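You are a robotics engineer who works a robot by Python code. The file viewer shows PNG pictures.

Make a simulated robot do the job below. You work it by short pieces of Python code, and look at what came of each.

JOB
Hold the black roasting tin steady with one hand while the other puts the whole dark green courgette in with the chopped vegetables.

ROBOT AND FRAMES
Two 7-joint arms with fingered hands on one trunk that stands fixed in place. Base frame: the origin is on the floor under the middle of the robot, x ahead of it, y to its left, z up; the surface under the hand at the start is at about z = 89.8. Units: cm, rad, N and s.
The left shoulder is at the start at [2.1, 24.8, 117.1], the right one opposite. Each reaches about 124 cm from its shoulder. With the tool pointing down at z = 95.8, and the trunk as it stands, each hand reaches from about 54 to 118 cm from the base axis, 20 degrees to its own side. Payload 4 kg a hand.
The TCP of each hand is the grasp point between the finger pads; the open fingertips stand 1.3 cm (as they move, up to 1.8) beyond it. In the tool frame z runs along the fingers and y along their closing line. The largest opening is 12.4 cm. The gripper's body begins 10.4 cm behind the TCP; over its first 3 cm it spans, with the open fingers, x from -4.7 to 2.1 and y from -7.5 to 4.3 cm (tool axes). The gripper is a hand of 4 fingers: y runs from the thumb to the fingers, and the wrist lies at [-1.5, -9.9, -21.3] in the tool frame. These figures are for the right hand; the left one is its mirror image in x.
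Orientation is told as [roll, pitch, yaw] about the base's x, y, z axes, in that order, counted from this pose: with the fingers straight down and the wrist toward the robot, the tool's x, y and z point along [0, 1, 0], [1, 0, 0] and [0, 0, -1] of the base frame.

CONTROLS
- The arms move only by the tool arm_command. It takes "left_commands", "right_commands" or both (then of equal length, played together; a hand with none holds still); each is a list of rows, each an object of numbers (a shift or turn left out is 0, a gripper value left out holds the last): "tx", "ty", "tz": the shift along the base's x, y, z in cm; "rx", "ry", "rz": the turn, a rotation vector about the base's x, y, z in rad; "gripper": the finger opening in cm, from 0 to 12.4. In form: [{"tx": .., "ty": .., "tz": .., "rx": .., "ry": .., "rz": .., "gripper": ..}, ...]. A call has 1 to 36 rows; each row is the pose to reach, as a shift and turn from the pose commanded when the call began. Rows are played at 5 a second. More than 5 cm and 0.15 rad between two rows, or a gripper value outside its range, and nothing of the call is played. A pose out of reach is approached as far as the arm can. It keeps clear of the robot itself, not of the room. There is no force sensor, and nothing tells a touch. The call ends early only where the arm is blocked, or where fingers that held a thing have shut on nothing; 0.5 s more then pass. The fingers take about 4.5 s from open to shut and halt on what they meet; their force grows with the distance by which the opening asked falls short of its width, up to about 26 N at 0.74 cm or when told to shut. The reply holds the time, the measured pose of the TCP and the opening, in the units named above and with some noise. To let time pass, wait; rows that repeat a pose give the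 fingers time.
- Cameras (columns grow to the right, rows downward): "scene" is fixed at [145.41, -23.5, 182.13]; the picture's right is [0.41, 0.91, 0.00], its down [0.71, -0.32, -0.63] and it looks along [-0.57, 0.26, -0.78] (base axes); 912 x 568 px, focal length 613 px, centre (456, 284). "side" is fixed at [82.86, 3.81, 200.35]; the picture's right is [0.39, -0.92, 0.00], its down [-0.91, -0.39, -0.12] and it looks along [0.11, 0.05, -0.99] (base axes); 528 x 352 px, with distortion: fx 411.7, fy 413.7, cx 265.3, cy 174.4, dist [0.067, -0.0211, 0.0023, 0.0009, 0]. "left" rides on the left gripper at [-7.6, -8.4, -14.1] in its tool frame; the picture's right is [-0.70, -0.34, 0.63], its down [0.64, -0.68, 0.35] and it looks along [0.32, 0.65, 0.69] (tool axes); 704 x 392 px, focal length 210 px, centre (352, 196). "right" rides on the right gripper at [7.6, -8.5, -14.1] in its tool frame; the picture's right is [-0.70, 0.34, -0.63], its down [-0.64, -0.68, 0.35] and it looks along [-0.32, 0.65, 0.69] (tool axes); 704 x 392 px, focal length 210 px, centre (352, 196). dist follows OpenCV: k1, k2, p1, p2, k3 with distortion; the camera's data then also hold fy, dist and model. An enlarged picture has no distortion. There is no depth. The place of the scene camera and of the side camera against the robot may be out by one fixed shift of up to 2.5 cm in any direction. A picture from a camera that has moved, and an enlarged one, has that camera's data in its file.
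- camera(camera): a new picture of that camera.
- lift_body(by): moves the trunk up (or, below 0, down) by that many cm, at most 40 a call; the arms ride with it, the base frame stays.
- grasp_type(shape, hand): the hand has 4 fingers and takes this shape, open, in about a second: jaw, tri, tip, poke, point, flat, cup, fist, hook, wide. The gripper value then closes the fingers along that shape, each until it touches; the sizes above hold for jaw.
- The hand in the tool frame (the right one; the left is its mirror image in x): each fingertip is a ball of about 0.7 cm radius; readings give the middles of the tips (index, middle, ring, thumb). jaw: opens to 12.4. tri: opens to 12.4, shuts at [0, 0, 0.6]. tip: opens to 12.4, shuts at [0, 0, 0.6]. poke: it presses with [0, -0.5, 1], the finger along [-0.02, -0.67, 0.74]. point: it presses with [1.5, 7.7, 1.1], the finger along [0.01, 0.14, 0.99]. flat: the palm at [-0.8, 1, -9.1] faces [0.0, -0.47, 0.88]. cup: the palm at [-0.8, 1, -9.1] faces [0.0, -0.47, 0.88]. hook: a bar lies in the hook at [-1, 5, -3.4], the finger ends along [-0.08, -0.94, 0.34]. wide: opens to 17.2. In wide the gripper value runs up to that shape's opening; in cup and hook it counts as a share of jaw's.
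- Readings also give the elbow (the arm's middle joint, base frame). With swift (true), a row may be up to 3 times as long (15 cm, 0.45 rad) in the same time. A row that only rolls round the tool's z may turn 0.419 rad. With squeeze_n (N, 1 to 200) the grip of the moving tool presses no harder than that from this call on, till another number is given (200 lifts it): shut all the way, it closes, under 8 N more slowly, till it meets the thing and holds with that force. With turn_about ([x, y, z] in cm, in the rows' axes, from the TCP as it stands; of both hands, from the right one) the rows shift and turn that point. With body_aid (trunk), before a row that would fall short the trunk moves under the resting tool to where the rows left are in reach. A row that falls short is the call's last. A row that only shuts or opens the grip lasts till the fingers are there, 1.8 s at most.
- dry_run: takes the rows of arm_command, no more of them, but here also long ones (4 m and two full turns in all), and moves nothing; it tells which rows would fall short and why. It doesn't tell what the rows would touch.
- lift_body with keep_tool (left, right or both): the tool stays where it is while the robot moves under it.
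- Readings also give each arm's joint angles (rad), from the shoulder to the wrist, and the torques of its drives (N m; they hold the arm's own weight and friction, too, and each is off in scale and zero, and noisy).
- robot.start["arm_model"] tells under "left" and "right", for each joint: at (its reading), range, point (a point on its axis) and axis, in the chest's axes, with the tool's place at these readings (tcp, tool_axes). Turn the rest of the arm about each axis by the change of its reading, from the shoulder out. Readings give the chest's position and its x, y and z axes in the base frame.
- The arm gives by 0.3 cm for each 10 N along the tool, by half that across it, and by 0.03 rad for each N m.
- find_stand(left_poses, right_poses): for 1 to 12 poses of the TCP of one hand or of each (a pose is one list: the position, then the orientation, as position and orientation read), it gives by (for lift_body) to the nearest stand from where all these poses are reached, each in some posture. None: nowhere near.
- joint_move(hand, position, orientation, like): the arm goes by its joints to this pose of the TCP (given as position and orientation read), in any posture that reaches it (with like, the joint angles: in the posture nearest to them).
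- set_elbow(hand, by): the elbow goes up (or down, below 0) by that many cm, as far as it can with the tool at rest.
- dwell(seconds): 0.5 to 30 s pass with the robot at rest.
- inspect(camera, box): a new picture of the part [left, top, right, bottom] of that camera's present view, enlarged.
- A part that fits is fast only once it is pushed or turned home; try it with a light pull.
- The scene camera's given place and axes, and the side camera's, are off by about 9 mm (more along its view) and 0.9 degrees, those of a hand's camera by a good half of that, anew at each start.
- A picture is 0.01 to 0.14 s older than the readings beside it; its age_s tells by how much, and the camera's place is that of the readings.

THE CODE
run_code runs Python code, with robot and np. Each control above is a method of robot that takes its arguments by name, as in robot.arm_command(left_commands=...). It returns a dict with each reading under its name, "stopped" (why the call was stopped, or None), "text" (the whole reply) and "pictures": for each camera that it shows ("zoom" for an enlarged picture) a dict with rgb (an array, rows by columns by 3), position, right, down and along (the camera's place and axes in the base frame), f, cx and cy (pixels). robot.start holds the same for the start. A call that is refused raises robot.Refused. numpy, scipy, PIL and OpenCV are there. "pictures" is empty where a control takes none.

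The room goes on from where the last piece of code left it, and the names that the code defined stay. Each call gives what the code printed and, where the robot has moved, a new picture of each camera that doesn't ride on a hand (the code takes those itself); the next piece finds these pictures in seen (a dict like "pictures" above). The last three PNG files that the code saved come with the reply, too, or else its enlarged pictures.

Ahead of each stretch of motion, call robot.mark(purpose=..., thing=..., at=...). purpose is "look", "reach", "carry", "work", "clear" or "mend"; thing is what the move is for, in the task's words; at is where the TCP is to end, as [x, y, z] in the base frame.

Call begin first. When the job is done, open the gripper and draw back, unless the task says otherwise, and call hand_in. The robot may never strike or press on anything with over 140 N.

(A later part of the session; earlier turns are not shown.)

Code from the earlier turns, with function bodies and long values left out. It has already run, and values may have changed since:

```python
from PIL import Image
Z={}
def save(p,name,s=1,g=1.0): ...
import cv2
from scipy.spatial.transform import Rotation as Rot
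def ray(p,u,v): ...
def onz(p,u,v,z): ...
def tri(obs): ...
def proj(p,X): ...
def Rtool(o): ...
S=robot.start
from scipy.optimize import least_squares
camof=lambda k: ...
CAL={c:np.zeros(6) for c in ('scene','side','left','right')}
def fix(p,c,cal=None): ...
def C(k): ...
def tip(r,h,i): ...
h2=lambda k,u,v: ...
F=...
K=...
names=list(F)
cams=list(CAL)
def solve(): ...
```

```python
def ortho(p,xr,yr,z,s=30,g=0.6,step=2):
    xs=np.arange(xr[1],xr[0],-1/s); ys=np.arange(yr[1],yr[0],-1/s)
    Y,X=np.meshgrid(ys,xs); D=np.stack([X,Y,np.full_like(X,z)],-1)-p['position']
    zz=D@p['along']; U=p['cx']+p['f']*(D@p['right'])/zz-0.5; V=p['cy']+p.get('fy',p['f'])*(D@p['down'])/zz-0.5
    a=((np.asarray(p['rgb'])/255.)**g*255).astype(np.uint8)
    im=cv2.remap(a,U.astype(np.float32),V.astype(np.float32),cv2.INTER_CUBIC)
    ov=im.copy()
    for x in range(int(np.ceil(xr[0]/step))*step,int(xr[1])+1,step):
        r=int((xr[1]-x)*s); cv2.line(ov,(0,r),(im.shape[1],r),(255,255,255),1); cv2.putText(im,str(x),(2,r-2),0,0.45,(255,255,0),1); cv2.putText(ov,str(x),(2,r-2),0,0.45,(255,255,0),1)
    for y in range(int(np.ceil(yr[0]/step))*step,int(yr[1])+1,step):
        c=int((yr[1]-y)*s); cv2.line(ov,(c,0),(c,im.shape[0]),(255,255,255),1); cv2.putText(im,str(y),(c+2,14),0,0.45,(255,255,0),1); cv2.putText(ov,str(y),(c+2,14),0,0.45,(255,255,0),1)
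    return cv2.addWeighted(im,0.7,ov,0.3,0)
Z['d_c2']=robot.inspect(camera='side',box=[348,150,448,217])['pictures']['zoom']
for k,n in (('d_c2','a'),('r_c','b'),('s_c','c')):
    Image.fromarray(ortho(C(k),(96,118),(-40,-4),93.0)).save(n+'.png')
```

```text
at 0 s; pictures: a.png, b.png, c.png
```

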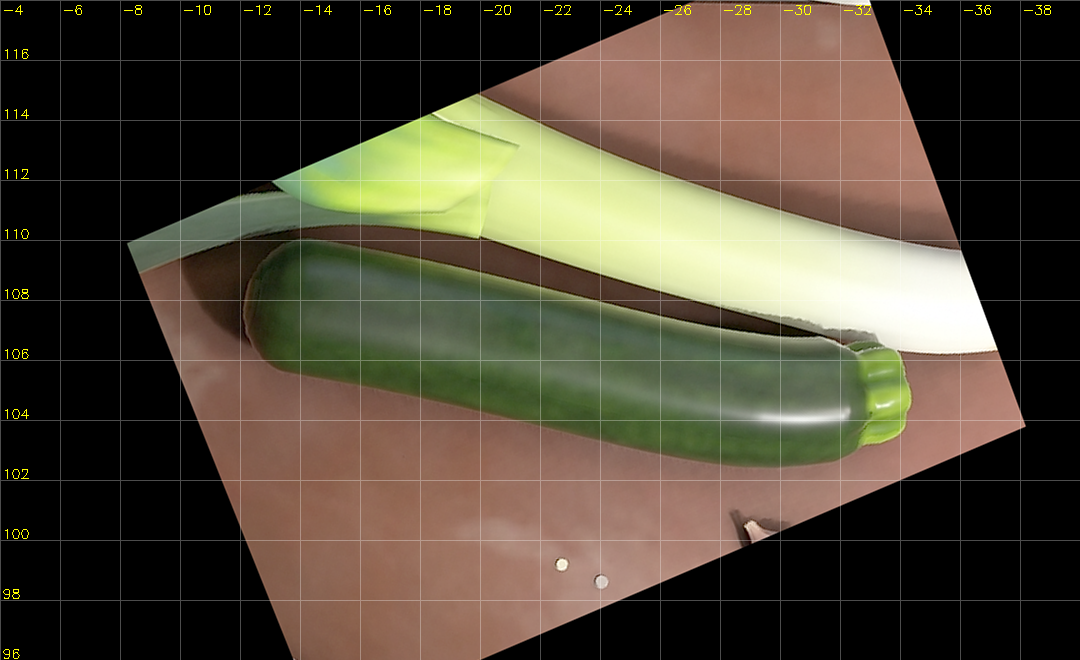

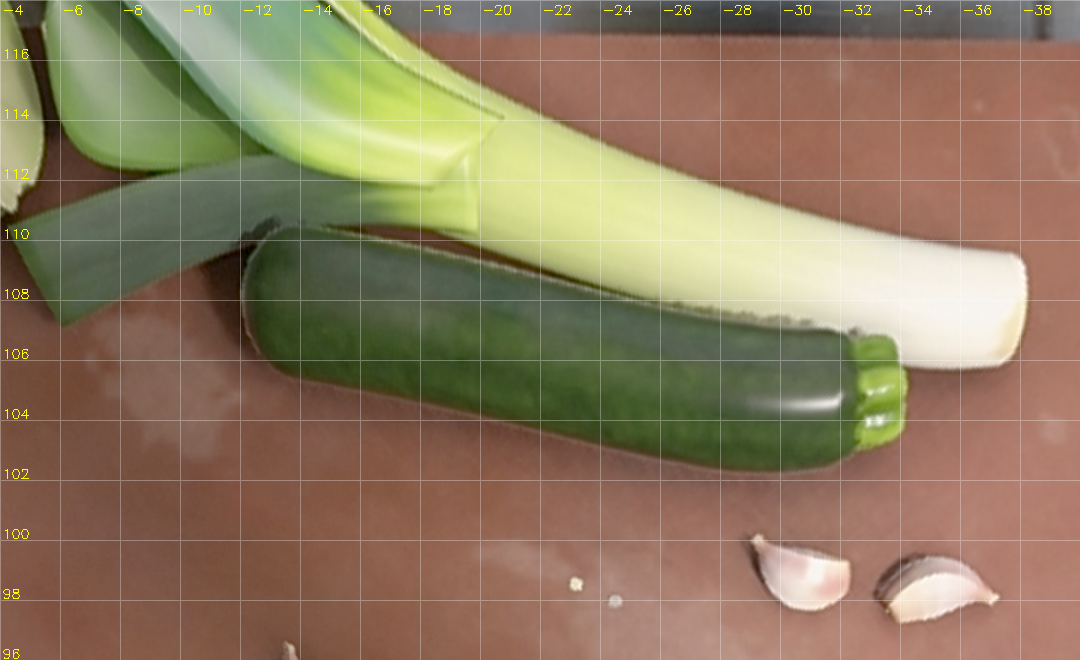

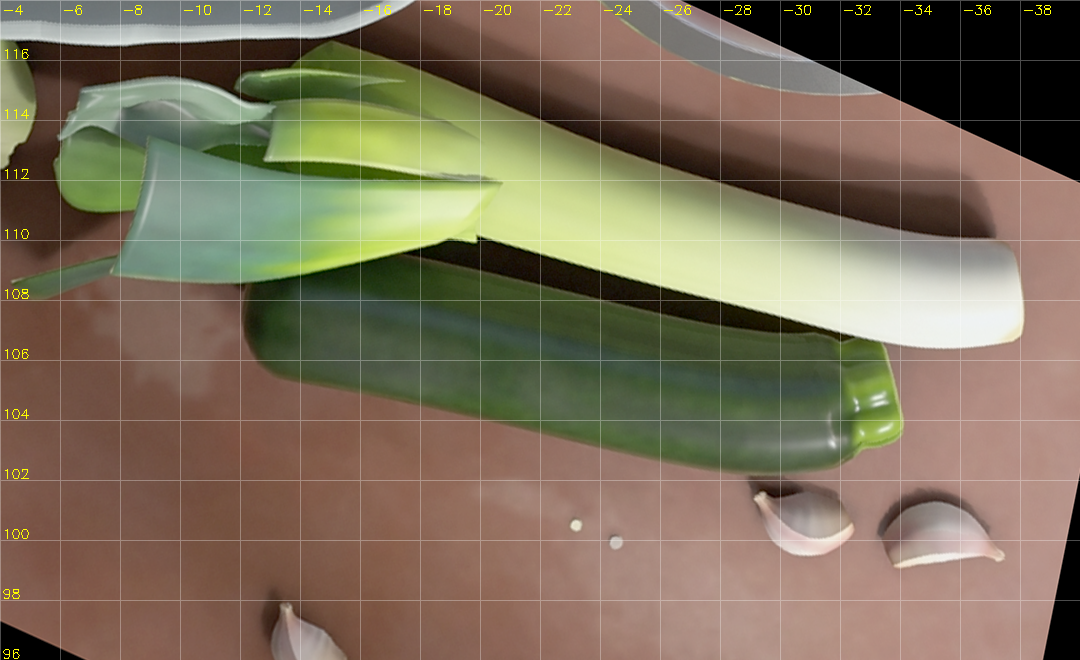

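```python
rim={'s_t':[(196,205),(205,177),(225,155),(260,137),(320,115),(375,101),(430,107),(475,128),(520,172),(580,245),(640,312),(670,355),(678,395),(665,432),(630,462),(560,497),(500,517),(450,517),(400,500),(360,472),(320,420),(270,345),(230,288),(203,240)],
'd_t':[(u/2,v/2) for u,v in [(398,5),(350,95),(300,200),(250,310),(225,380),(222,430),(240,485),(290,540),(380,584),(460,618),(530,629),(600,612),(655,570),(700,475),(760,335),(815,215),(827,170)]],
'l0':[(u/2,v/2) for u,v in [(802,300),(815,262),(860,220),(915,178),(960,169),(1020,187),(1100,226),(1165,262),(1190,300),(1178,345),(1130,385),(1050,440),(980,461),(920,450),(870,400),(820,340)]]}
def rr(P,cx,cy,a,b,r,th):
    d=(P[:,:2]-[cx,cy])@np.array([[np.cos(th),-np.sin(th)],[np.sin(th),np.cos(th)]])
    q=np.abs(d)-[a-r,b-r]
    return np.linalg.norm(np.maximum(q,0),axis=1)+np.minimum(q.max(1),0)-r
def rs(x):
    P=np.array([onz(C(k),u,v,x[6]) for k in rim for u,v in rim[k]]); return rr(P,*x[:6])
s=least_squares(rs,[99,24.5,17,12,6,0,100]); TIN=s.x; print(TIN.round(3),np.abs(s.fun).max(),s.fun.std())
V={'orangeTop':[('s_t',454,333),h2('d_t',513,248)],'orangeTop2':[('s_t',499,313),h2('d_t',443,199)],
'white':[('s_t',398,271),h2('d_t',486,355),h2('l_t',186,335)],
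'white2':[('s_t',385,233),h2('d_t',438,404),h2('l_t',225,408)],
'red':[('s_t',460,360),h2('d_t',557,212)],
'bigO':[('s_t',339,352),h2('d_t',642,345),h2('l_t',282,163)],
'O3':[('s_t',416,431),h2('d_t',614,246),h2('l_t',124,177)],
'O4':[('s_t',428,295),h2('d_t',516,243),h2('l_t',57,212)],
'w5':[('s_t',599,346),h2('d_t',411,113)],
'w6':[('s_t',589,412),h2('d_t',498,69)],
}
for n,o in V.items():
    X,e=tri([(C(k),u,v) for k,u,v in o]); print(n,X.round(2),e)
Z['l_t2']=robot.inspect(camera='left',box=[385,75,605,240])['pictures']['zoom']
for k,n in (('d_t','a'),('s_t','b')):
    Image.fromarray(ortho(C(k),(76,120),(6,44),97.5,s=20)).save(n+'.png')
save(Z['l_t2'],'c.png',2,0.7)
```

```text
[100.228  24.597  17.48   12.497   8.648   0.     99.905] 0.30162789128151246 0.1036402365432608
orangeTop [102.2   26.86  95.42] [0.03, 0.03]
orangeTop2 [102.75  30.76  96.48] [0.54, 0.54]
white [96.17 25.61 96.39] [0.08, 0.06, 0.06]
white2 [92.74 26.73 96.54] [0.08, 0.15, 0.1]
red [104.82  25.31  96.38] [0.01, 0.01]
bigO [100.09  18.34  95.29] [0.06, 0.06, 0.01]
O3 [105.97  21.81  92.02] [0.57, 1.02, 0.66]
O4 [101.46  25.3  100.15] [1.07, 0.54, 0.53]
w5 [107.23  35.59  95.1 ] [0.36, 0.36]
w6 [111.39  32.07  94.58] [0.08, 0.08]
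at 0 s; pictures: a.png, b.png, c.png
```

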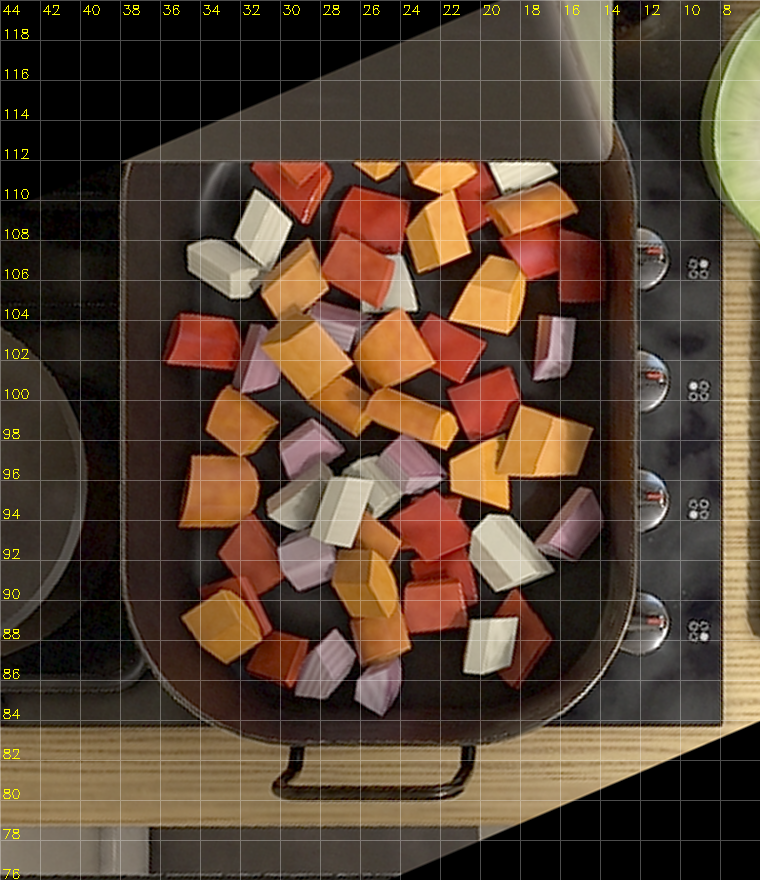

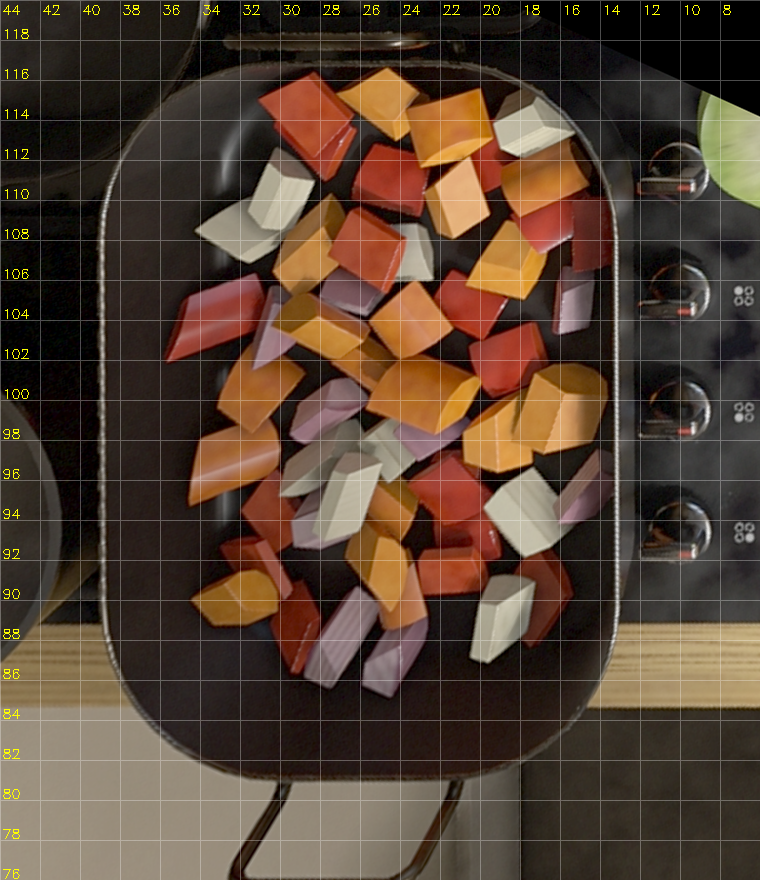

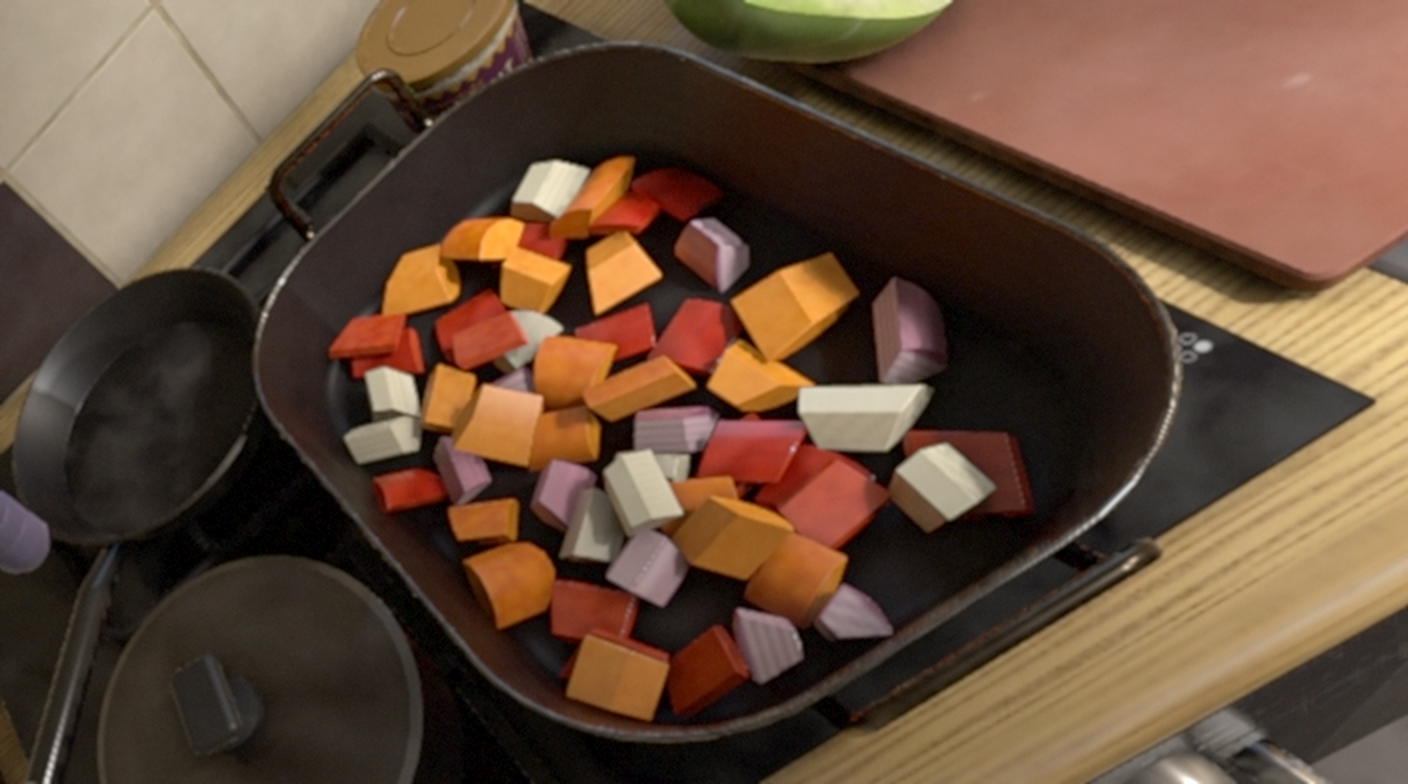

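```python
o,d=ray(C('l0'),135/2,85/2); print('hood corner ray',[ (o+d*(x-o[0])/d[0]).round(1) for x in (130,140,145)])
ps=fix(S['pictures']['side'],'side')
print([onz(ps,272,105,z).round(1) for z in (145,150,155,160)])
Z['d_v']=robot.inspect(camera='side',box=[140,80,305,190])['pictures']['zoom']
Z['s_v']=robot.inspect(camera='scene',box=[490,250,740,410])['pictures']['zoom']
def warp(p,X,Y,z):
    D=np.stack([X,Y,np.full_like(X,z)],-1)-p['position']
    zz=D@p['along']; U=p['cx']+p['f']*(D@p['right'])/zz-0.5; V=p['cy']+p.get('fy',p['f'])*(D@p['down'])/zz-0.5
    a=((np.asarray(p['rgb'])/255.)**0.7).astype(np.float32)
    return cv2.GaussianBlur(cv2.remap(a,U.astype(np.float32),V.astype(np.float32),cv2.INTER_LINEAR),(0,0),1.2)
sc=12
xs=np.arange(116,84,-1/sc); ys=np.arange(37,12,-1/sc); Y,X=np.meshgrid(ys,xs)
zs=np.arange(91.5,99.5,0.15); P=[C('d_v'),C('s_v'),C('l_t2')]
def ncc(a,b,s=6):
    g=lambda x:cv2.GaussianBlur(x,(0,0),s)
    ma,mb=g(a),g(b)
    return (g(a*b)-ma*mb).sum(-1)/np.sqrt(((g(a*a)-ma*ma).sum(-1)+1e-4)*((g(b*b)-mb*mb).sum(-1)+1e-4))
cost=[]
for z in zs:
    w=[warp(p,X,Y,z) for p in P]; cost.append(ncc(w[0],w[1])+ncc(w[0],w[2])+0.5*ncc(w[1],w[2]))
cost=np.array(cost); H=zs[cost.argmax(0)]; Q=cost.max(0)/2.5
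base=(warp(P[0],X,Y,95.0)*255).astype(np.uint8)
col=cv2.applyColorMap(np.clip((H-92)/6*255,0,255).astype(np.uint8),cv2.COLORMAP_JET)[...,::-1].copy(); col[Q<0.55]=0
b=cv2.resize(base,None,fx=2.5,fy=2.5); c=cv2.resize(col,None,fx=2.5,fy=2.5)
for x in range(86,115,2):
    for y in range(14,36,2):
        i=int((116-x)*sc); j=int((37-y)*sc)
        if Q[i,j]>0.55: cv2.putText(b,'%.1f'%(H[i,j]-90),(int(j*2.5)-12,int(i*2.5)+4),0,0.45,(0,255,255),1)
    cv2.putText(c,str(x),(0,int((116-x)*sc*2.5)+4),0,0.45,(255,255,255),1)
for y in range(14,36,2): cv2.putText(b,str(y),(int((37-y)*sc*2.5)-8,14),0,0.45,(255,255,255),1)
Image.fromarray(np.hstack([b,c])).save('a.png')
```

```text
hood corner ray [array([130. ,  62.6, 159.8]), array([140. ,  67.6, 162.6]), array([145. ,  70. , 163.9])]
[array([ 98.9,   9.4, 145. ]), array([ 97.5,   8.9, 150. ]), array([ 96.1,   8.4, 155. ]), array([ 94.8,   7.9, 160. ])]
at 0 s; pictures: a.png
```

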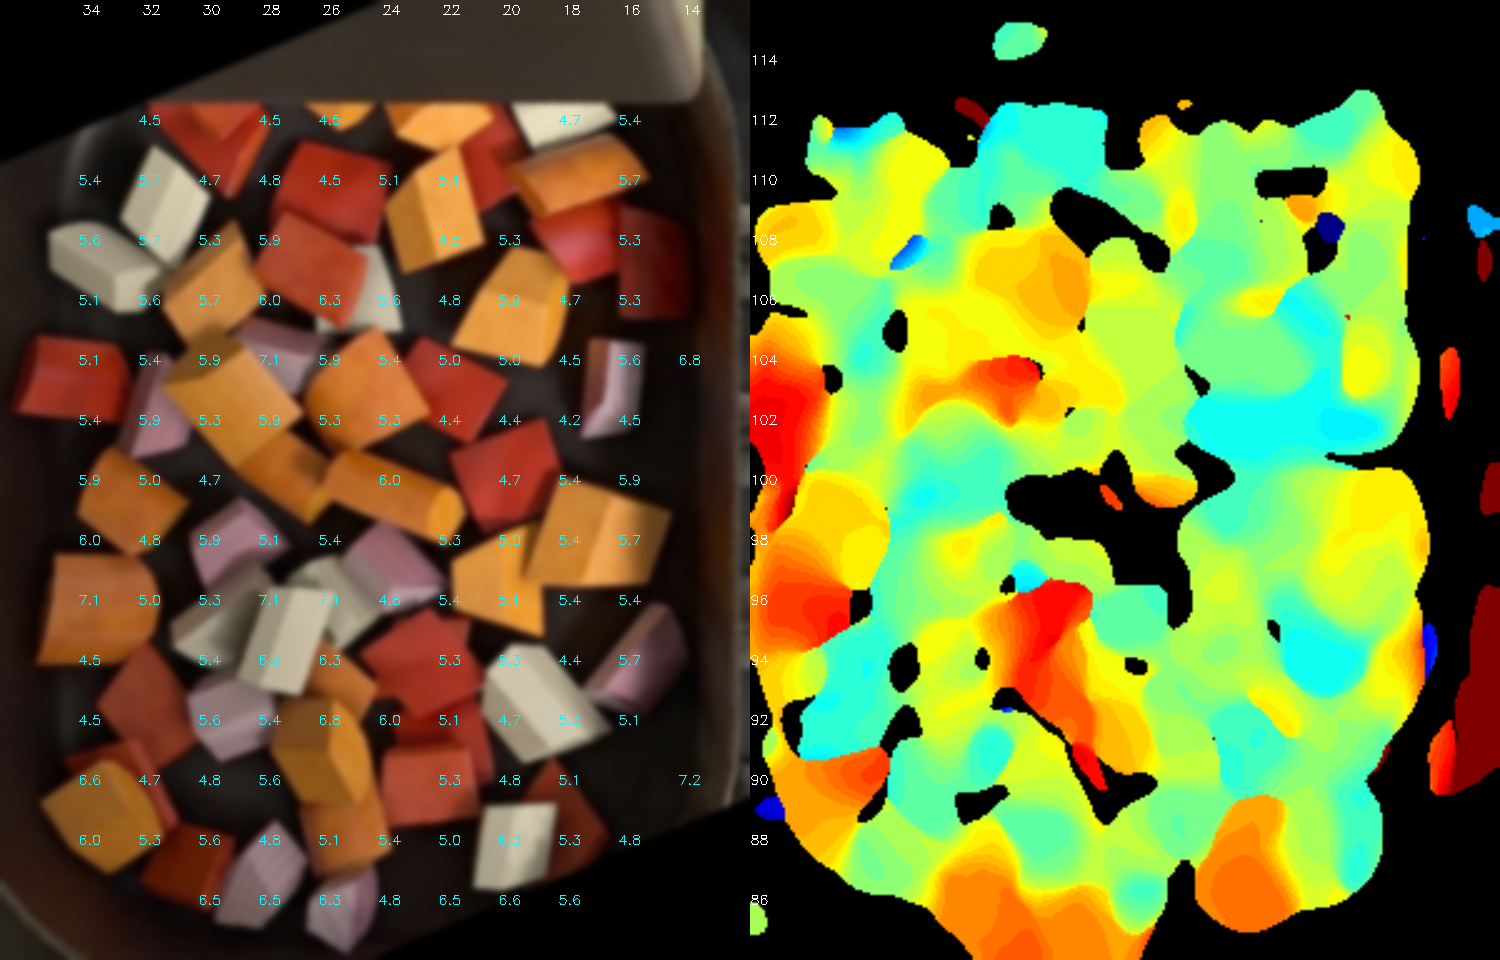

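```python
print('wall',onz(C('d_lf'),222/2,340/2,89.8),onz(C('s_t'),680,33,89.8))
print('pan handle end',tri([(C('d_lf'),270/2,527/2),(fix(S['pictures']['scene'],'scene'),659,156)]))
from scipy.interpolate import CubicSpline, PchipInterpolator
from scipy.spatial.transform import Slerp
def Rm(yaw,tilt,roll=0): # deg; tilt>0: fingers point forward
    return Rot.from_euler('xyz',[roll,-tilt,yaw],degrees=True)
def rows(p0,R0,Ps,Rs,gs=None):
    out=[]
    for i,(p,R) in enumerate(zip(Ps,Rs)):
        d=np.array(p)-p0; rv=(R*R0.inv()).as_rotvec()
        r=dict(tx=d[0],ty=d[1],tz=d[2],rx=rv[0],ry=rv[1],rz=rv[2])
        if gs is not None: r['gripper']=gs[i]
        out.append({k:round(float(v),4) for k,v in r.items()})
    return out
def ease(n): t=np.arange(1,n+1)/n; return t*t*(3-2*t)
def bez(ctrl,s):
    from math import comb
    c=np.array(ctrl,float); n=len(c)-1
    return np.array([sum(comb(n,i)*t**i*(1-t)**(n-i)*c[i] for i in range(n+1)) for t in s])
def sl(R0,R1,s): 
    f=Slerp([0,1],Rot.concatenate([R0,R1])); return [f(float(np.clip(t,0,1))) for t in s]
CMD={h:(np.array(S[h+'_position']),Rot.from_euler('xyz',S[h+'_orientation'])) for h in('left','right')}
s=ease(14)
pl,Rl=CMD['left']; pr,Rr=CMD['right']
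L=rows(pl,Rl,bez([pl,[80.8,24,103.2]],s),sl(Rl,Rm(0,15),s))
Rr_=rows(pr,Rr,bez([pr,[105.9,-22.5,93.5]],s),sl(Rr,Rm(-11.6,12),s))
r=robot.dry_run(left_commands=L,right_commands=Rr_); print(r)
Rr_=rows(pr,Rr,[[105.9,-22.5,93.5],[104,-22,106],[101,0,110],[101,21.5,106],[101,21.5,98.5]],[Rm(-11.6,12),Rm(-11.6,12),Rm(40,6),Rm(85,0),Rm(85,0)])
r=robot.dry_run(right_commands=Rr_); print(r)
```

```text
wall [78.62060436 68.08089061 89.8       ] [79.48813444 68.49792162 89.8       ]
pan handle end (array([ 73.20050377,  55.45687334, 102.59746379]), [0.05, 0.05])
{'stopped': None, 'text': 'every row is in reach\nleft fingertips at the last pose, as now bent (base frame): [[87.4, 23.3, 104.6], [87.4, 25.0, 104.6], [87.4, 26.7, 105.1], [74.0, 24.0, 101.4]]\nright fingertips at the last pose, as now bent (base frame): [[112.6, -23.0, 94.6], [112.3, -24.7, 94.6], [111.9, -26.3, 95.1], [99.2, -21.0, 92.1]]', 'every row is in reach': '', 'left fingertips at the last pose, as now bent (base frame)': [[87.4, 23.3, 104.6], [87.4, 25.0, 104.6], [87.4, 26.7, 105.1], [74.0, 24.0, 101.4]], 'right fingertips at the last pose, as now bent (base frame)': [[112.6, -23.0, 94.6], [112.3, -24.7, 94.6], [111.9, -26.3, 95.1], [99.2, -21.0, 92.1]], 'pictures': {}}
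{'stopped': None, 'text': 'right hand would fall short: row 3, 4, 5 (row 3: joint 7 at its end (1 is at the shoulder); short by 3.4 cm and 0.122 rad; no clear posture reaches the last pose from here; with body_aid the robot looks for a place from which the rows are in reach)\nright fingertips at the last pose, as now bent (base frame): [[100.7, 28.6, 98.2], [102.4, 28.4, 98.2], [104.1, 28.4, 98.7], [100.2, 14.7, 98.5]]', 'right hand would fall short': 'row 3, 4, 5 (row 3: joint 7 at its end (1 is at the shoulder); short by 3.4 cm and 0.122 rad; no clear posture reaches the last pose from here; with body_aid the robot looks for a place from which the rows are in reach)', 'right fingertips at the last pose, as now bent (base frame)': [[100.7, 28.6, 98.2], [102.4, 28.4, 98.2], [104.1, 28.4, 98.7], [100.2, 14.7, 98.5]], 'pictures': {}}
at 0 s; pictures: scene, side
```

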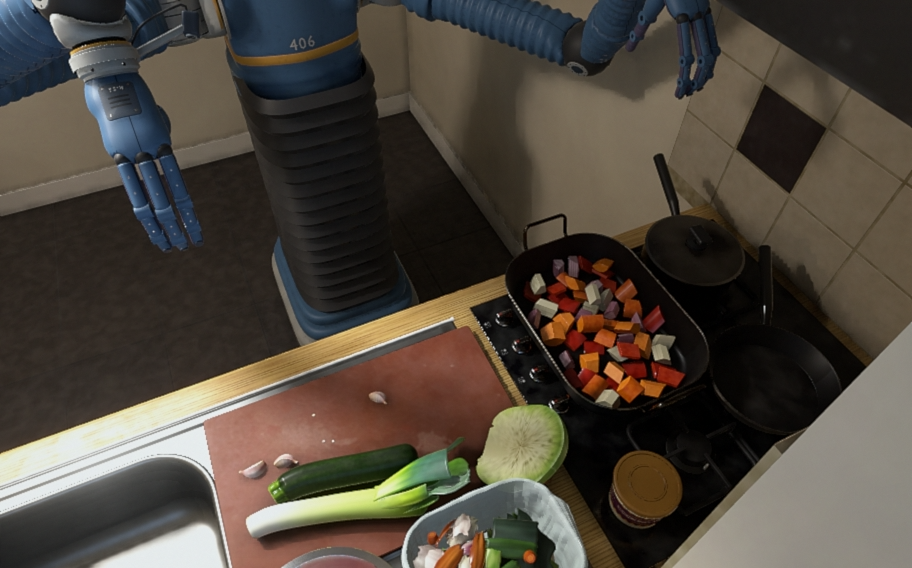

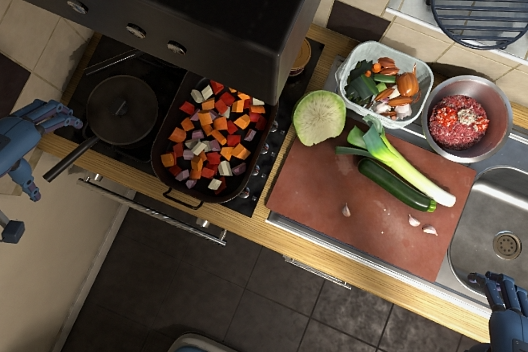

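```python
AM=S['arm_model']; CP=np.array(S['chest position']); CA=np.array(S['chest axes']).T
def fk(h,q,cp=None,ca=None):
    cp=CP if cp is None else cp; ca=CA if ca is None else ca
    m=AM[h]; R=np.eye(3); t=np.zeros(3); pts=[]
    for i in range(7):
        p=np.array(m['point'][i]); a=np.array(m['axis'][i]); a/=np.linalg.norm(a)
        pts.append(cp+ca@(R@p+t))
        Ri=cv2.Rodrigues(a*(q[i]-m['at'][i]))[0]
        t=t+R@(p-Ri@p); R=R@Ri
    return cp+ca@(R@np.array(m['tcp'])+t), ca@R@np.array(m['tool_axes']).T, np.array(pts)
B0=np.array([[0,1,0],[1,0,0],[0,0,-1.]])
def ik(h,p,R,q0,w=0.3):
    Rt=R.as_matrix()@B0; lim=np.array(AM[h]['range'])
    def f(q):
        P,M,_=fk(h,q); return np.concatenate([P-p,30*cv2.Rodrigues(M@Rt.T)[0].ravel(),w*(q-q0)])
    s=least_squares(f,np.clip(q0,lim[:,0]+0.03,lim[:,1]-0.03),bounds=(lim[:,0]+0.02,lim[:,1]-0.02)); return s.x,np.linalg.norm(s.fun[:6])
def follow(h,q,way,n=6):
    for (p0,R0),(p1,R1) in zip(way[:-1],way[1:]):
        ss=np.arange(1,n+1)/n
        for p,R in zip(bez([p0,p1],ss),sl(R0,R1,ss)): q,e=ik(h,p,R,q)
        print(np.round(p1,1),q.round(2),round(e,2),'elbow',fk(h,q)[2][3].round(1),'wrist',fk(h,q)[2][5].round(1))
    return q
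print(fk('right',S['right_joint angles'])[:2])
q=follow('right',np.array(S['right_joint angles']),[(pr,Rr),([105.9,-22.5,93.5],Rm(-11.6,12)),([104,-22,106],Rm(-11.6,12)),([101,0,110],Rm(25,12)),([101,23,98.5],Rm(50,10))])
for t in (0,15,30): q=follow('left',np.array(S['left_joint angles']),[(pl,Rl),([80.8,24,103.2],Rm(0,t))])
for yaw in (30,45,55,65,75,-45):
  for t in (0,12,24):
    Rr_=rows(pr,Rr,[[105.9,-22.5,93.5],[104,-22,106],[101,0,110],[101,22.5,106],[101,22.5,98.5]],[Rm(-11.6,12),Rm(-11.6,12),Rm(yaw/2-5,t),Rm(yaw,t),Rm(yaw,t)])
    r=robot.dry_run(right_commands=Rr_); print(yaw,t,r['text'].split('\n')[0])
```

```text
(array([ 81.51107186, -30.82507329, 131.24584184]), array([[ 8.42547805e-04,  9.99972692e-01,  3.29914623e-03],
       [ 9.99999303e-01, -8.33819308e-04, -9.96575165e-04],
       [-9.01421817e-04,  3.29992418e-03, -9.99972508e-01]]))
[105.9 -22.5  93.5] [ 1.53  0.47 -1.49  1.06 -2.35  1.01 -2.14] 0.0 elbow [ 49.9 -45.  113. ] wrist [ 91.8 -21.1 112.3]
[104 -22 106] [ 1.63  0.49 -1.41  1.14 -2.3   1.16 -2.21] 0.0 elbow [ 49.6 -46.1 117.9] wrist [ 89.9 -20.6 124.8]
[101   0 110] [ 1.63  0.31 -1.32  1.09 -1.98  0.99 -2.75] 0.0 elbow [ 52.6 -37.3 118.4] wrist [ 88.8  -7.3 128.8]
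[101.   23.   98.5] [ 1.7  -0.   -1.74  0.86 -1.57  0.62 -2.98] 4.76 elbow [ 54.  -21.1 120.2] wrist [ 88.4  12.3 116.9]
[ 80.8  24.  103.2] [ 1.05  0.54 -0.55  1.77  0.65 -1.76  0.59] 0.0 elbow [41.9 50.  94.9] wrist [ 70.9  25.5 124.5]
[ 80.8  24.  103.2] [ 0.94  0.59 -0.53  1.91  0.49 -1.57  0.62] 0.0 elbow [38.5 52.1 91.7] wrist [ 65.7  25.5 121.2]
[ 80.8  24.  103.2] [ 0.82  0.61 -0.5   2.02  0.28 -1.36  0.66] 0.0 elbow [34.6 53.1 87.9] wrist [ 61.6  25.5 116.7]
30 0 right hand would fall short: row 4, 5 (row 4: joint 7 at its end (1 is at the shoulder); short by 1.2 cm and 0.017 rad; another posture of the arm reaches the last pose; with body_aid the robot looks for a place from which the rows are in reach)
30 12 every row is in reach
30 24 every row is in reach
45 0 right hand would fall short: row 4, 5 (row 4: joint 7 at its end (1 is at the shoulder); short by 10.6 cm and 0.227 rad; the last pose is in reach with the trunk moved by -5.0 cm; with body_aid the robot looks for a place from which the rows are in reach)
45 12 right hand would fall short: row 4, 5 (row 4: joint 7 at its end (1 is at the shoulder); short by 4.7 cm and 0.105 rad; another posture of the arm reaches the last pose; with body_aid the robot looks for a place from which the rows are in reach)
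45 24 right hand would fall short: row 4, 5 (row 4: joint 7 at its end (1 is at the shoulder); short by 0.7 cm and 0.017 rad; another posture of the arm reaches the last pose; with body_aid the robot looks for a place from which the rows are in reach)
55 0 right hand would fall short: row 4, 5 (row 4: joint 7 at its end (1 is at the shoulder); short by 16.2 cm and 0.419 rad; no clear posture reaches the last pose from here; it does with the tool turned by [0.087, -0.524, 0.0] rad about the base axes; with body_aid the robot looks for a place from which the rows are in reach)
55 12 right hand would fall short: row 4, 5 (row 4: joint 7 at its end (1 is at the shoulder); short by 11.6 cm and 0.297 rad; another posture of the arm reaches the last pose; with body_aid the robot looks for a place from which the rows are in reach)
55 24 right hand would fall short: row 4, 5 (row 4: joint 7 at its end (1 is at the shoulder); short by 8.0 cm and 0.209 rad; another posture of the arm reaches the last pose; with body_aid the robot looks for a place from which the rows are in reach)
65 0 right hand would fall short: row 4, 5 (row 4: joint 7 at its end (1 is at the shoulder); short by 20.7 cm and 0.593 rad; no clear posture reaches the last pose from here; it does with the tool turned by [0.175, -0.489, 0.0] rad about the base axes; with body_aid the robot looks for a place from which the rows are in reach)
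65 12 right hand would fall short: row 4, 5 (row 4: joint 7 at its end (1 is at the shoulder); short by 16.8 cm and 0.489 rad; another posture of the arm reaches the last pose; with body_aid the robot looks for a place from which the rows are in reach)
65 24 right hand would fall short: row 4, 5 (row 4: joint 7 at its end (1 is at the shoulder); short by 14.0 cm and 0.419 rad; another posture of the arm reaches the last pose; with body_aid the robot looks for a place from which the rows are in reach)
75 0 right hand would fall short: row 3, 4, 5 (row 3: joint 7 at its end (1 is at the shoulder); short by 1.0 cm and 0.035 rad; no clear posture reaches the last pose from here; with body_aid the robot looks for a place from which the rows are in reach)
75 12 right hand would fall short: row 4, 5 (row 4: joint 7 at its end (1 is at the shoulder); short by 20.8 cm and 0.681 rad; the last pose is in reach with the trunk moved by -15.0 cm; with body_aid the robot looks for a place from which the rows are in reach)
75 24 right hand would fall short: row 4, 5 (row 4: joint 7 at its end (1 is at the shoulder); short by 18.3 cm and 0.611 rad; another posture of the arm reaches the last pose; with body_aid the robot looks for a place from which the rows are in reach)
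-45 0 right hand would fall short: row 4, 5 (row 4: the arm is stretched; short by 9.7 cm and 0.122 rad; no clear posture reaches the last pose from here; with body_aid the robot looks for a place from which the rows are in reach)
-45 12 right hand would fall short: row 4, 5 (row 4: joint 2 at its end (1 is at the shoulder); short by 6.4 cm and 0.087 rad; no clear posture reaches the last pose from here; with body_aid the robot looks for a place from which the rows are in reach)
-45 24 right hand would fall short: row 4, 5 (row 4: joint 2 at its end (1 is at the shoulder); short by 4.7 cm and 0.07 rad; no clear posture reaches the last pose from here; with body_aid the robot looks for a place from which the rows are in reach)
at 0 s; pictures: scene, side
```

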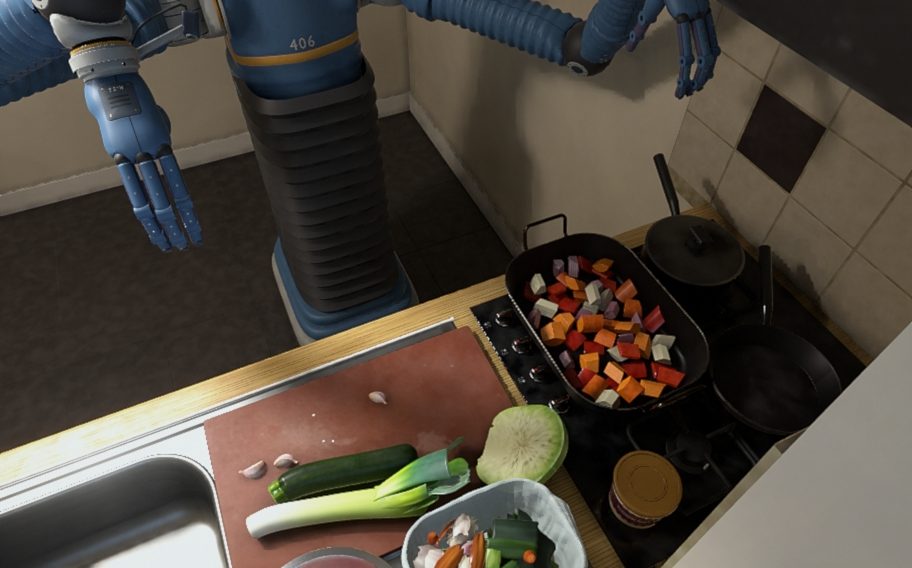

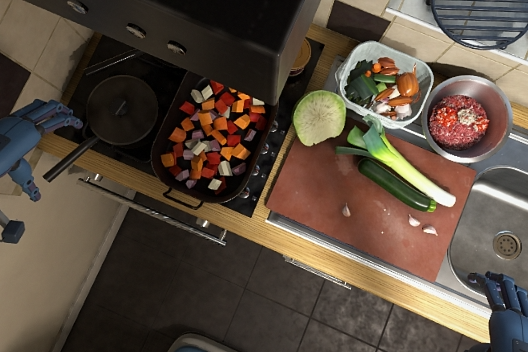

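```python
Z['s_cam']=robot.inspect(camera='scene',box=[40,0,260,137])['pictures']['zoom']; save(Z['s_cam'],'c.png',1,0.6)
p=C('s_cam'); X=Z['r0']['position']; print(proj(p,X),p['f']/((X-p['position'])@p['along']))
Z['d_v2']=robot.inspect(camera='side',box=[160,105,260,172])['pictures']['zoom']; save(Z['d_v2'],'a.png',2,0.8)
Z['s_v2']=robot.inspect(camera='scene',box=[525,272,685,372])['pictures']['zoom']; save(Z['s_v2'],'b.png',1,0.7)
```

```text
[642.63980369 180.71688162] 36.301568007120686
at 0 s; pictures: c.png, a.png, b.png
```

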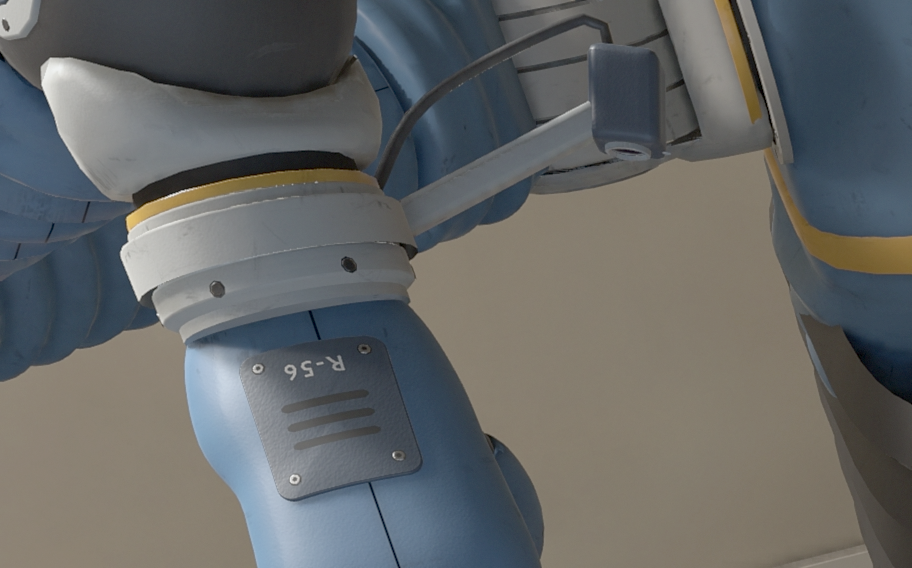

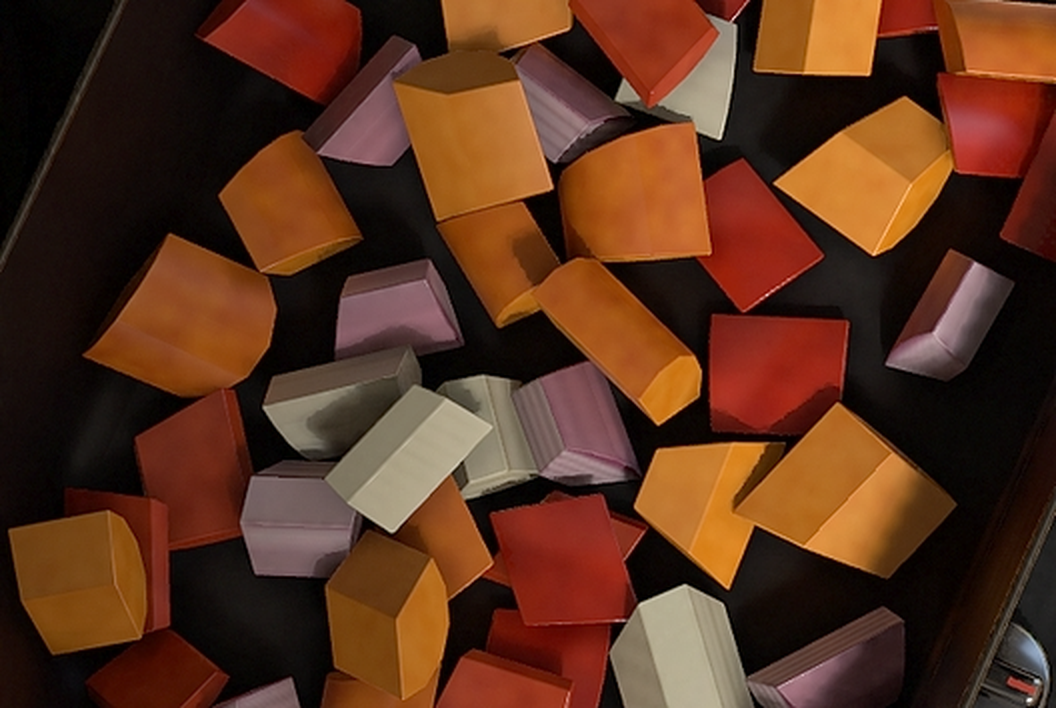

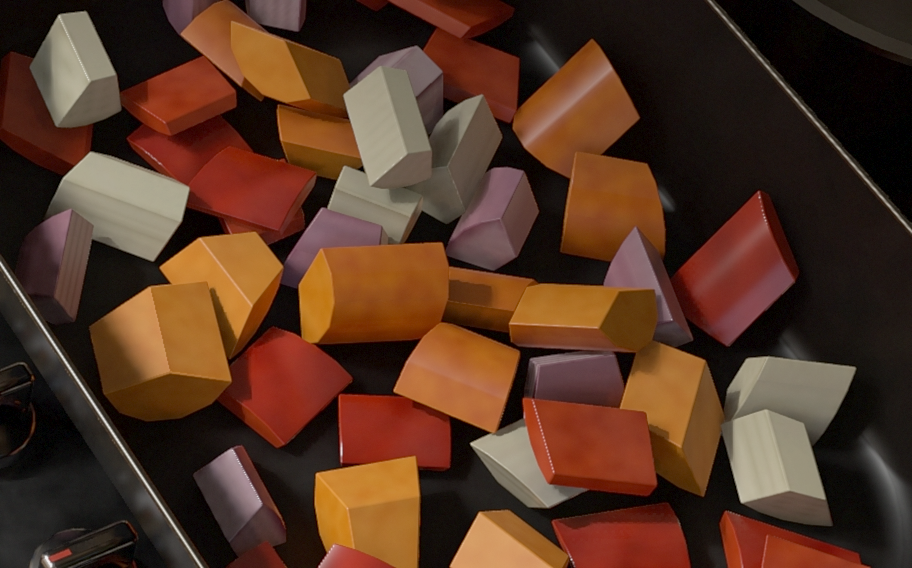

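```python
VV={'slabA':((659,425),(324,247)),'slabB':((533,292),(443,243)),'slabC':((641,397),(331,272)),'slabD':((672,357),(330,310)),'slabE':((580,258),(449,298)),
'hiO1':((437,221),(534,285)),'hiO2':((553,189),(510,320)),'hiO3':((521,81),(600,323)),'hiO4':((441,93),(622,289)),'hiO5':((393,80),(655,290)),
'O1':((711,254),(394,392)),'O2':((694,122),(498,432)),'O3':((560,177),(519,350)),'O4':((567,258),(441,323)),
'Y1':((911,183),(349,491)),'Y2':((775,183),(416,457)),'Y3':((875,256),(315,473)),
'P1':((430,260),(503,208)),'P2':((342,294),(524,170)),'P3':((423,281),(503,208)),
'L1':((219,196),(648,162)),'L2':((261,272),(575,153)),'L3':((361,238),(561,252)),
'LL1':((83,355),(594,39)),'LL2':((170,234),(638,117)),
'W1':((491,425),(370,184)),'W2':((447,398),(406,153)),'W3':((417,385),(431,150)),'W4':((393,533),(344,95)),
'R1':((651,107),(523,398)),'R2':((718,33),(548,483)),
'B1':((892,452),(165,340)),'B2':((735,511),(207,282)),'B3':((802,547),(150,286)),'B4':((838,402),(231,381)),
'pp1':((975,261),(251,508)),'pp2':((935,332),(229,451)),'rr':((938,73),(335,545)),
'pt':((310,140),(637,227)),'rd':((196,35),(760,191)),'w':((722,140),(548,508))}
VP={}
for n,(a,b) in VV.items():
    X,e=tri([(C('d_v2'),a[0]/2,a[1]/2),(C('s_v2'),*b)]); print(n,X.round(2),e[0]); VP[n]=X
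```

```text
slabA [97.84 22.2  96.98] 0.44
slabB [99.4  25.92 97.09] 0.03
slabC [98.27 22.77 95.97] 0.11
slabD [99.41 22.32 95.71] 0.1
slabE [100.76  25.41  96.25] 0.05
hiO1 [100.47  29.32  94.36] 0.08
hiO2 [102.1   26.75  96.04] 0.05
hiO3 [104.    28.27  97.43] 0.08
hiO4 [103.02  29.98  96.96] 0.0
hiO5 [103.02  31.42  96.09] 0.01
O1 [102.32  22.74  94.93] 0.03
O2 [105.1   24.39  95.54] 0.07
O3 [102.63  26.95  95.04] 0.06
O4 [100.75  25.78  94.77] 0.21
Y1 [105.55  18.72  96.63] 0.06
Y2 [104.58  22.02  94.98] 0.05
Y3 [103.84  19.    95.01] 0.02
P1 [99.09 28.42 97.13] 0.07
P2 [97.64 30.29 96.32] 0.01
P3 [98.71 28.64 96.53] 0.07
L1 [98.75 34.2  95.95] 0.04
L2 [97.43 32.47 95.79] 0.0
L3 [99.45 31.07 93.84] 0.01
LL1 [93.86 35.59 95.96] 0.04
LL2 [97.35 34.75 96.34] 0.01
W1 [96.11 25.64 96.29] 0.02
W2 [96.17 26.67 97.38] 0.0
W3 [96.23 27.55 97.12] 0.04
W4 [92.78 26.75 96.37] 0.02
R1 [104.83  25.29  96.42] 0.03
R2 [107.31  24.66  95.74] 0.02
B1 [99.16 16.35 97.3 ] 0.02
B2 [96.65 19.57 95.25] 0.03
B3 [96.4  17.63 95.83] 0.02
B4 [100.11  18.34  95.23] 0.02
pp1 [104.49  16.47  95.69] 0.13
pp2 [102.53  16.76  95.77] 0.01
rr [107.62  18.1   97.36] 1.03
pt [100.8   32.55  95.99] 0.14
rd [101.9   35.86  97.32] 0.08
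w [106.14  25.05  92.34] 1.06
at 0 s; pictures: none, as the robot has not moved
```

```python
pts=[VP[k] for k in VP if k not in('rr','w','P1','slabA','slabC','Y1')]+[tri([(C('d_v2'),641/2,397/2),(C('s_v2'),324,247)])[0],VP['Y1']]
print(tri([(C('d_v2'),641/2,397/2),(C('s_v2'),324,247)]))
pts+=[np.array(x) for x in [(109.5,19.8,95.8),(110,16,96.0),(109,22,95.8),(107.5,27,96.1),(106,29.5,95.8)]]
for a,b in (('slabB','slabA'),('hiO2','hiO3'),('hiO3','hiO4'),('hiO1','hiO4'),('B1','B4'),('W2','W3'),('slabE','slabD'),('hiO4','hiO5')):
    pts+=[VP[a]+(VP[b]-VP[a])*t for t in (.25,.5,.75)]
pts=np.array(pts)
from scipy.optimize import linprog
def rest(cx,cy,yaw,r=2.15):
    a=np.radians(yaw); u=np.array([-np.sin(a),np.cos(a)]); v=np.array([np.cos(a),np.sin(a)])
    d=pts[:,:2]-[cx,cy]; s=d@u; l=d@v; m=(abs(l)<r)&(abs(s)<10.5)
    h=pts[m,2]+np.sqrt(r*r-l[m]**2); ss=np.r_[s[m],-10,10]; h=np.r_[h,96.5,96.5]
    o=linprog([1,0],A_ub=-np.c_[np.ones(len(ss)),ss],b_ub=-h,bounds=[(None,None)]*2)
    return round(h.max(),2),o.x.round(2)
for yaw in (35,40):
    for cx in (98,99,100,101,102,103,104,105,106): print(yaw,cx,rest(cx,24.4,yaw))
for yaw,t,cx in ((36,15,101),(38,15,101),(38,20,101),(40,20,101),(40,24,101),(38,20,103)):
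    Rr_=rows(pr,Rr,[[105.9,-22.5,93.5],[104,-22,106],[101,0,110],[cx,24.2,105],[cx,24.2,98.5]],[Rm(-11.6,15),Rm(-11.6,15),Rm(yaw/2-5,t),Rm(yaw,t),Rm(yaw,t)])
    L=rows(pl,Rl,[[80.8,24.5,103.2]]*5,[Rm(0,50)]*5)
    r=robot.dry_run(right_commands=Rr_,left_commands=L); print(yaw,t,cx,r['text'].split('\n')[0])
```

```text
(array([98.07518414, 22.48967994, 97.15975913]), [0.05, 0.05])
35 98 (np.float64(99.52), array([99.23,  0.1 ]))
35 99 (np.float64(99.28), array([99.13,  0.11]))
35 100 (np.float64(99.21), array([9.907e+01, 9.000e-02]))
35 101 (np.float64(99.2), array([9.909e+01, 5.000e-02]))
35 102 (np.float64(98.83), array([9.881e+01, 1.000e-02]))
35 103 (np.float64(98.44), array([98.41, -0.  ]))
35 104 (np.float64(98.63), array([9.852e+01, 4.000e-02]))
35 105 (np.float64(99.08), array([9.879e+01, 8.000e-02]))
35 106 (np.float64(99.5), array([98.86,  0.15]))
40 98 (np.float64(99.52), array([99.24,  0.1 ]))
40 99 (np.float64(99.41), array([99.13,  0.1 ]))
40 100 (np.float64(99.18), array([9.912e+01, 5.000e-02]))
40 101 (np.float64(99.23), array([9.912e+01, 5.000e-02]))
40 102 (np.float64(98.99), array([9.886e+01, 4.000e-02]))
40 103 (np.float64(98.61), array([9.828e+01, 5.000e-02]))
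40 104 (np.float64(98.47), array([9.836e+01, 4.000e-02]))
40 105 (np.float64(98.92), array([98.55,  0.1 ]))
40 106 (np.float64(99.36), array([98.75,  0.14]))
36 15 101 every row is in reach
38 15 101 every row is in reach
38 20 101 every row is in reach
40 20 101 every row is in reach
40 24 101 every row is in reach
38 20 103 every row is in reach
at 0 s; pictures: scene, side
```

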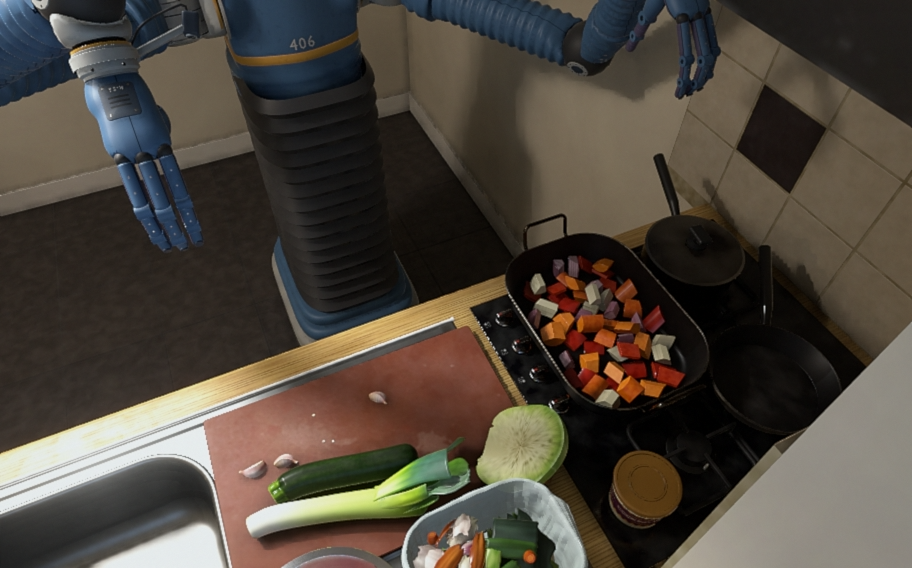

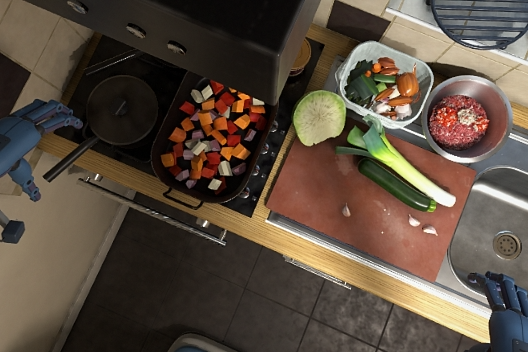

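```python
def go(h,Ps,Rs,gs=None,dry=False,**kw):
    p0,R0=CMD[h]; rw=rows(p0,R0,Ps,Rs,gs)
    if dry: return robot.dry_run(**{h+'_commands':rw})
    r=robot.arm_command(**{h+'_commands':rw},**kw)
    CMD[h]=(np.array(Ps[-1],float),Rs[-1])
    print('stopped',r['stopped']); print(r['text']); return r
RL=Rm(0,38); zl=RL.apply([0,0,-1]); HB=np.array([80.8,24.0,103.2])
pre=HB-5.0*zl
s=ease(14)
robot.mark(purpose='reach',thing='black roasting tin',at=[round(float(v),1) for v in HB])
r=go('left',bez([pl,[76.5,26,111.5],pre],s),sl(Rl,RL,s),np.linspace(11.8,4.5,14)); RLpre=r
Z['l1']=robot.camera(camera='left')['pictures']['left']; save(Z['l1'],'a.png',2,0.7)
Z['s_h1']=robot.inspect(camera='scene',box=[470,160,622,255])['pictures']['zoom']; save(Z['s_h1'],'b.png',1,0.55)
Z['d_h1']=robot.inspect(camera='side',box=[125,175,225,242])['pictures']['zoom']; save(Z['d_h1'],'c.png',2,0.6)
```

```text
stopped None
t: 4.0
left_position: [77.54, 24.17, 107.21]
left_orientation: [0.002, -0.664, 0.001]
left_gripper_width: 4.63
left_shape: jaw
left_fingertips: [[-0.84, 2.9, 0.52], [0.9, 2.99, 0.52], [2.52, 3.0, 0.0], [0.03, -3.14, 0.71]]
left_joint angles: [0.894, 0.778, -0.632, 2.155, 0.243, -1.302, 0.874]
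left_joint torques: [33.02, 12.24, 12.89, 4.34, -0.59, 0.53, 0.23]
left_elbow: [33.09, 59.61, 93.64]
right_position: [82.29, -31.01, 130.6]
right_orientation: [0.001, 0.003, 0.0]
right_gripper_width: 12.39
right_shape: jaw
right_fingertips: [[0.77, 6.88, 0.52], [-0.87, 6.87, 0.51], [-2.63, 7.02, 0.06], [-0.06, -6.88, 0.16]]
right_joint angles: [1.923, 0.792, -1.307, 1.494, -1.813, 1.562, -2.471]
right_joint torques: [44.03, -2.34, 16.77, -1.36, -0.71, -0.88, 0.18]
right_elbow: [39.17, -59.59, 129.47]
left joints allow a turn about the tool's z of: [4.189, -1.745]
trunk travel left (down, up): [-33.0, 14.8]
chest position: [-1.23, 0.03, 117.13]
chest axes: [[0.9982, 0.0, -0.0594], [0.0, 1.0, 0.0003], [0.0594, -0.0003, 0.9982]]
at 4 s; pictures: scene, side, a.png, b.png, c.png
```

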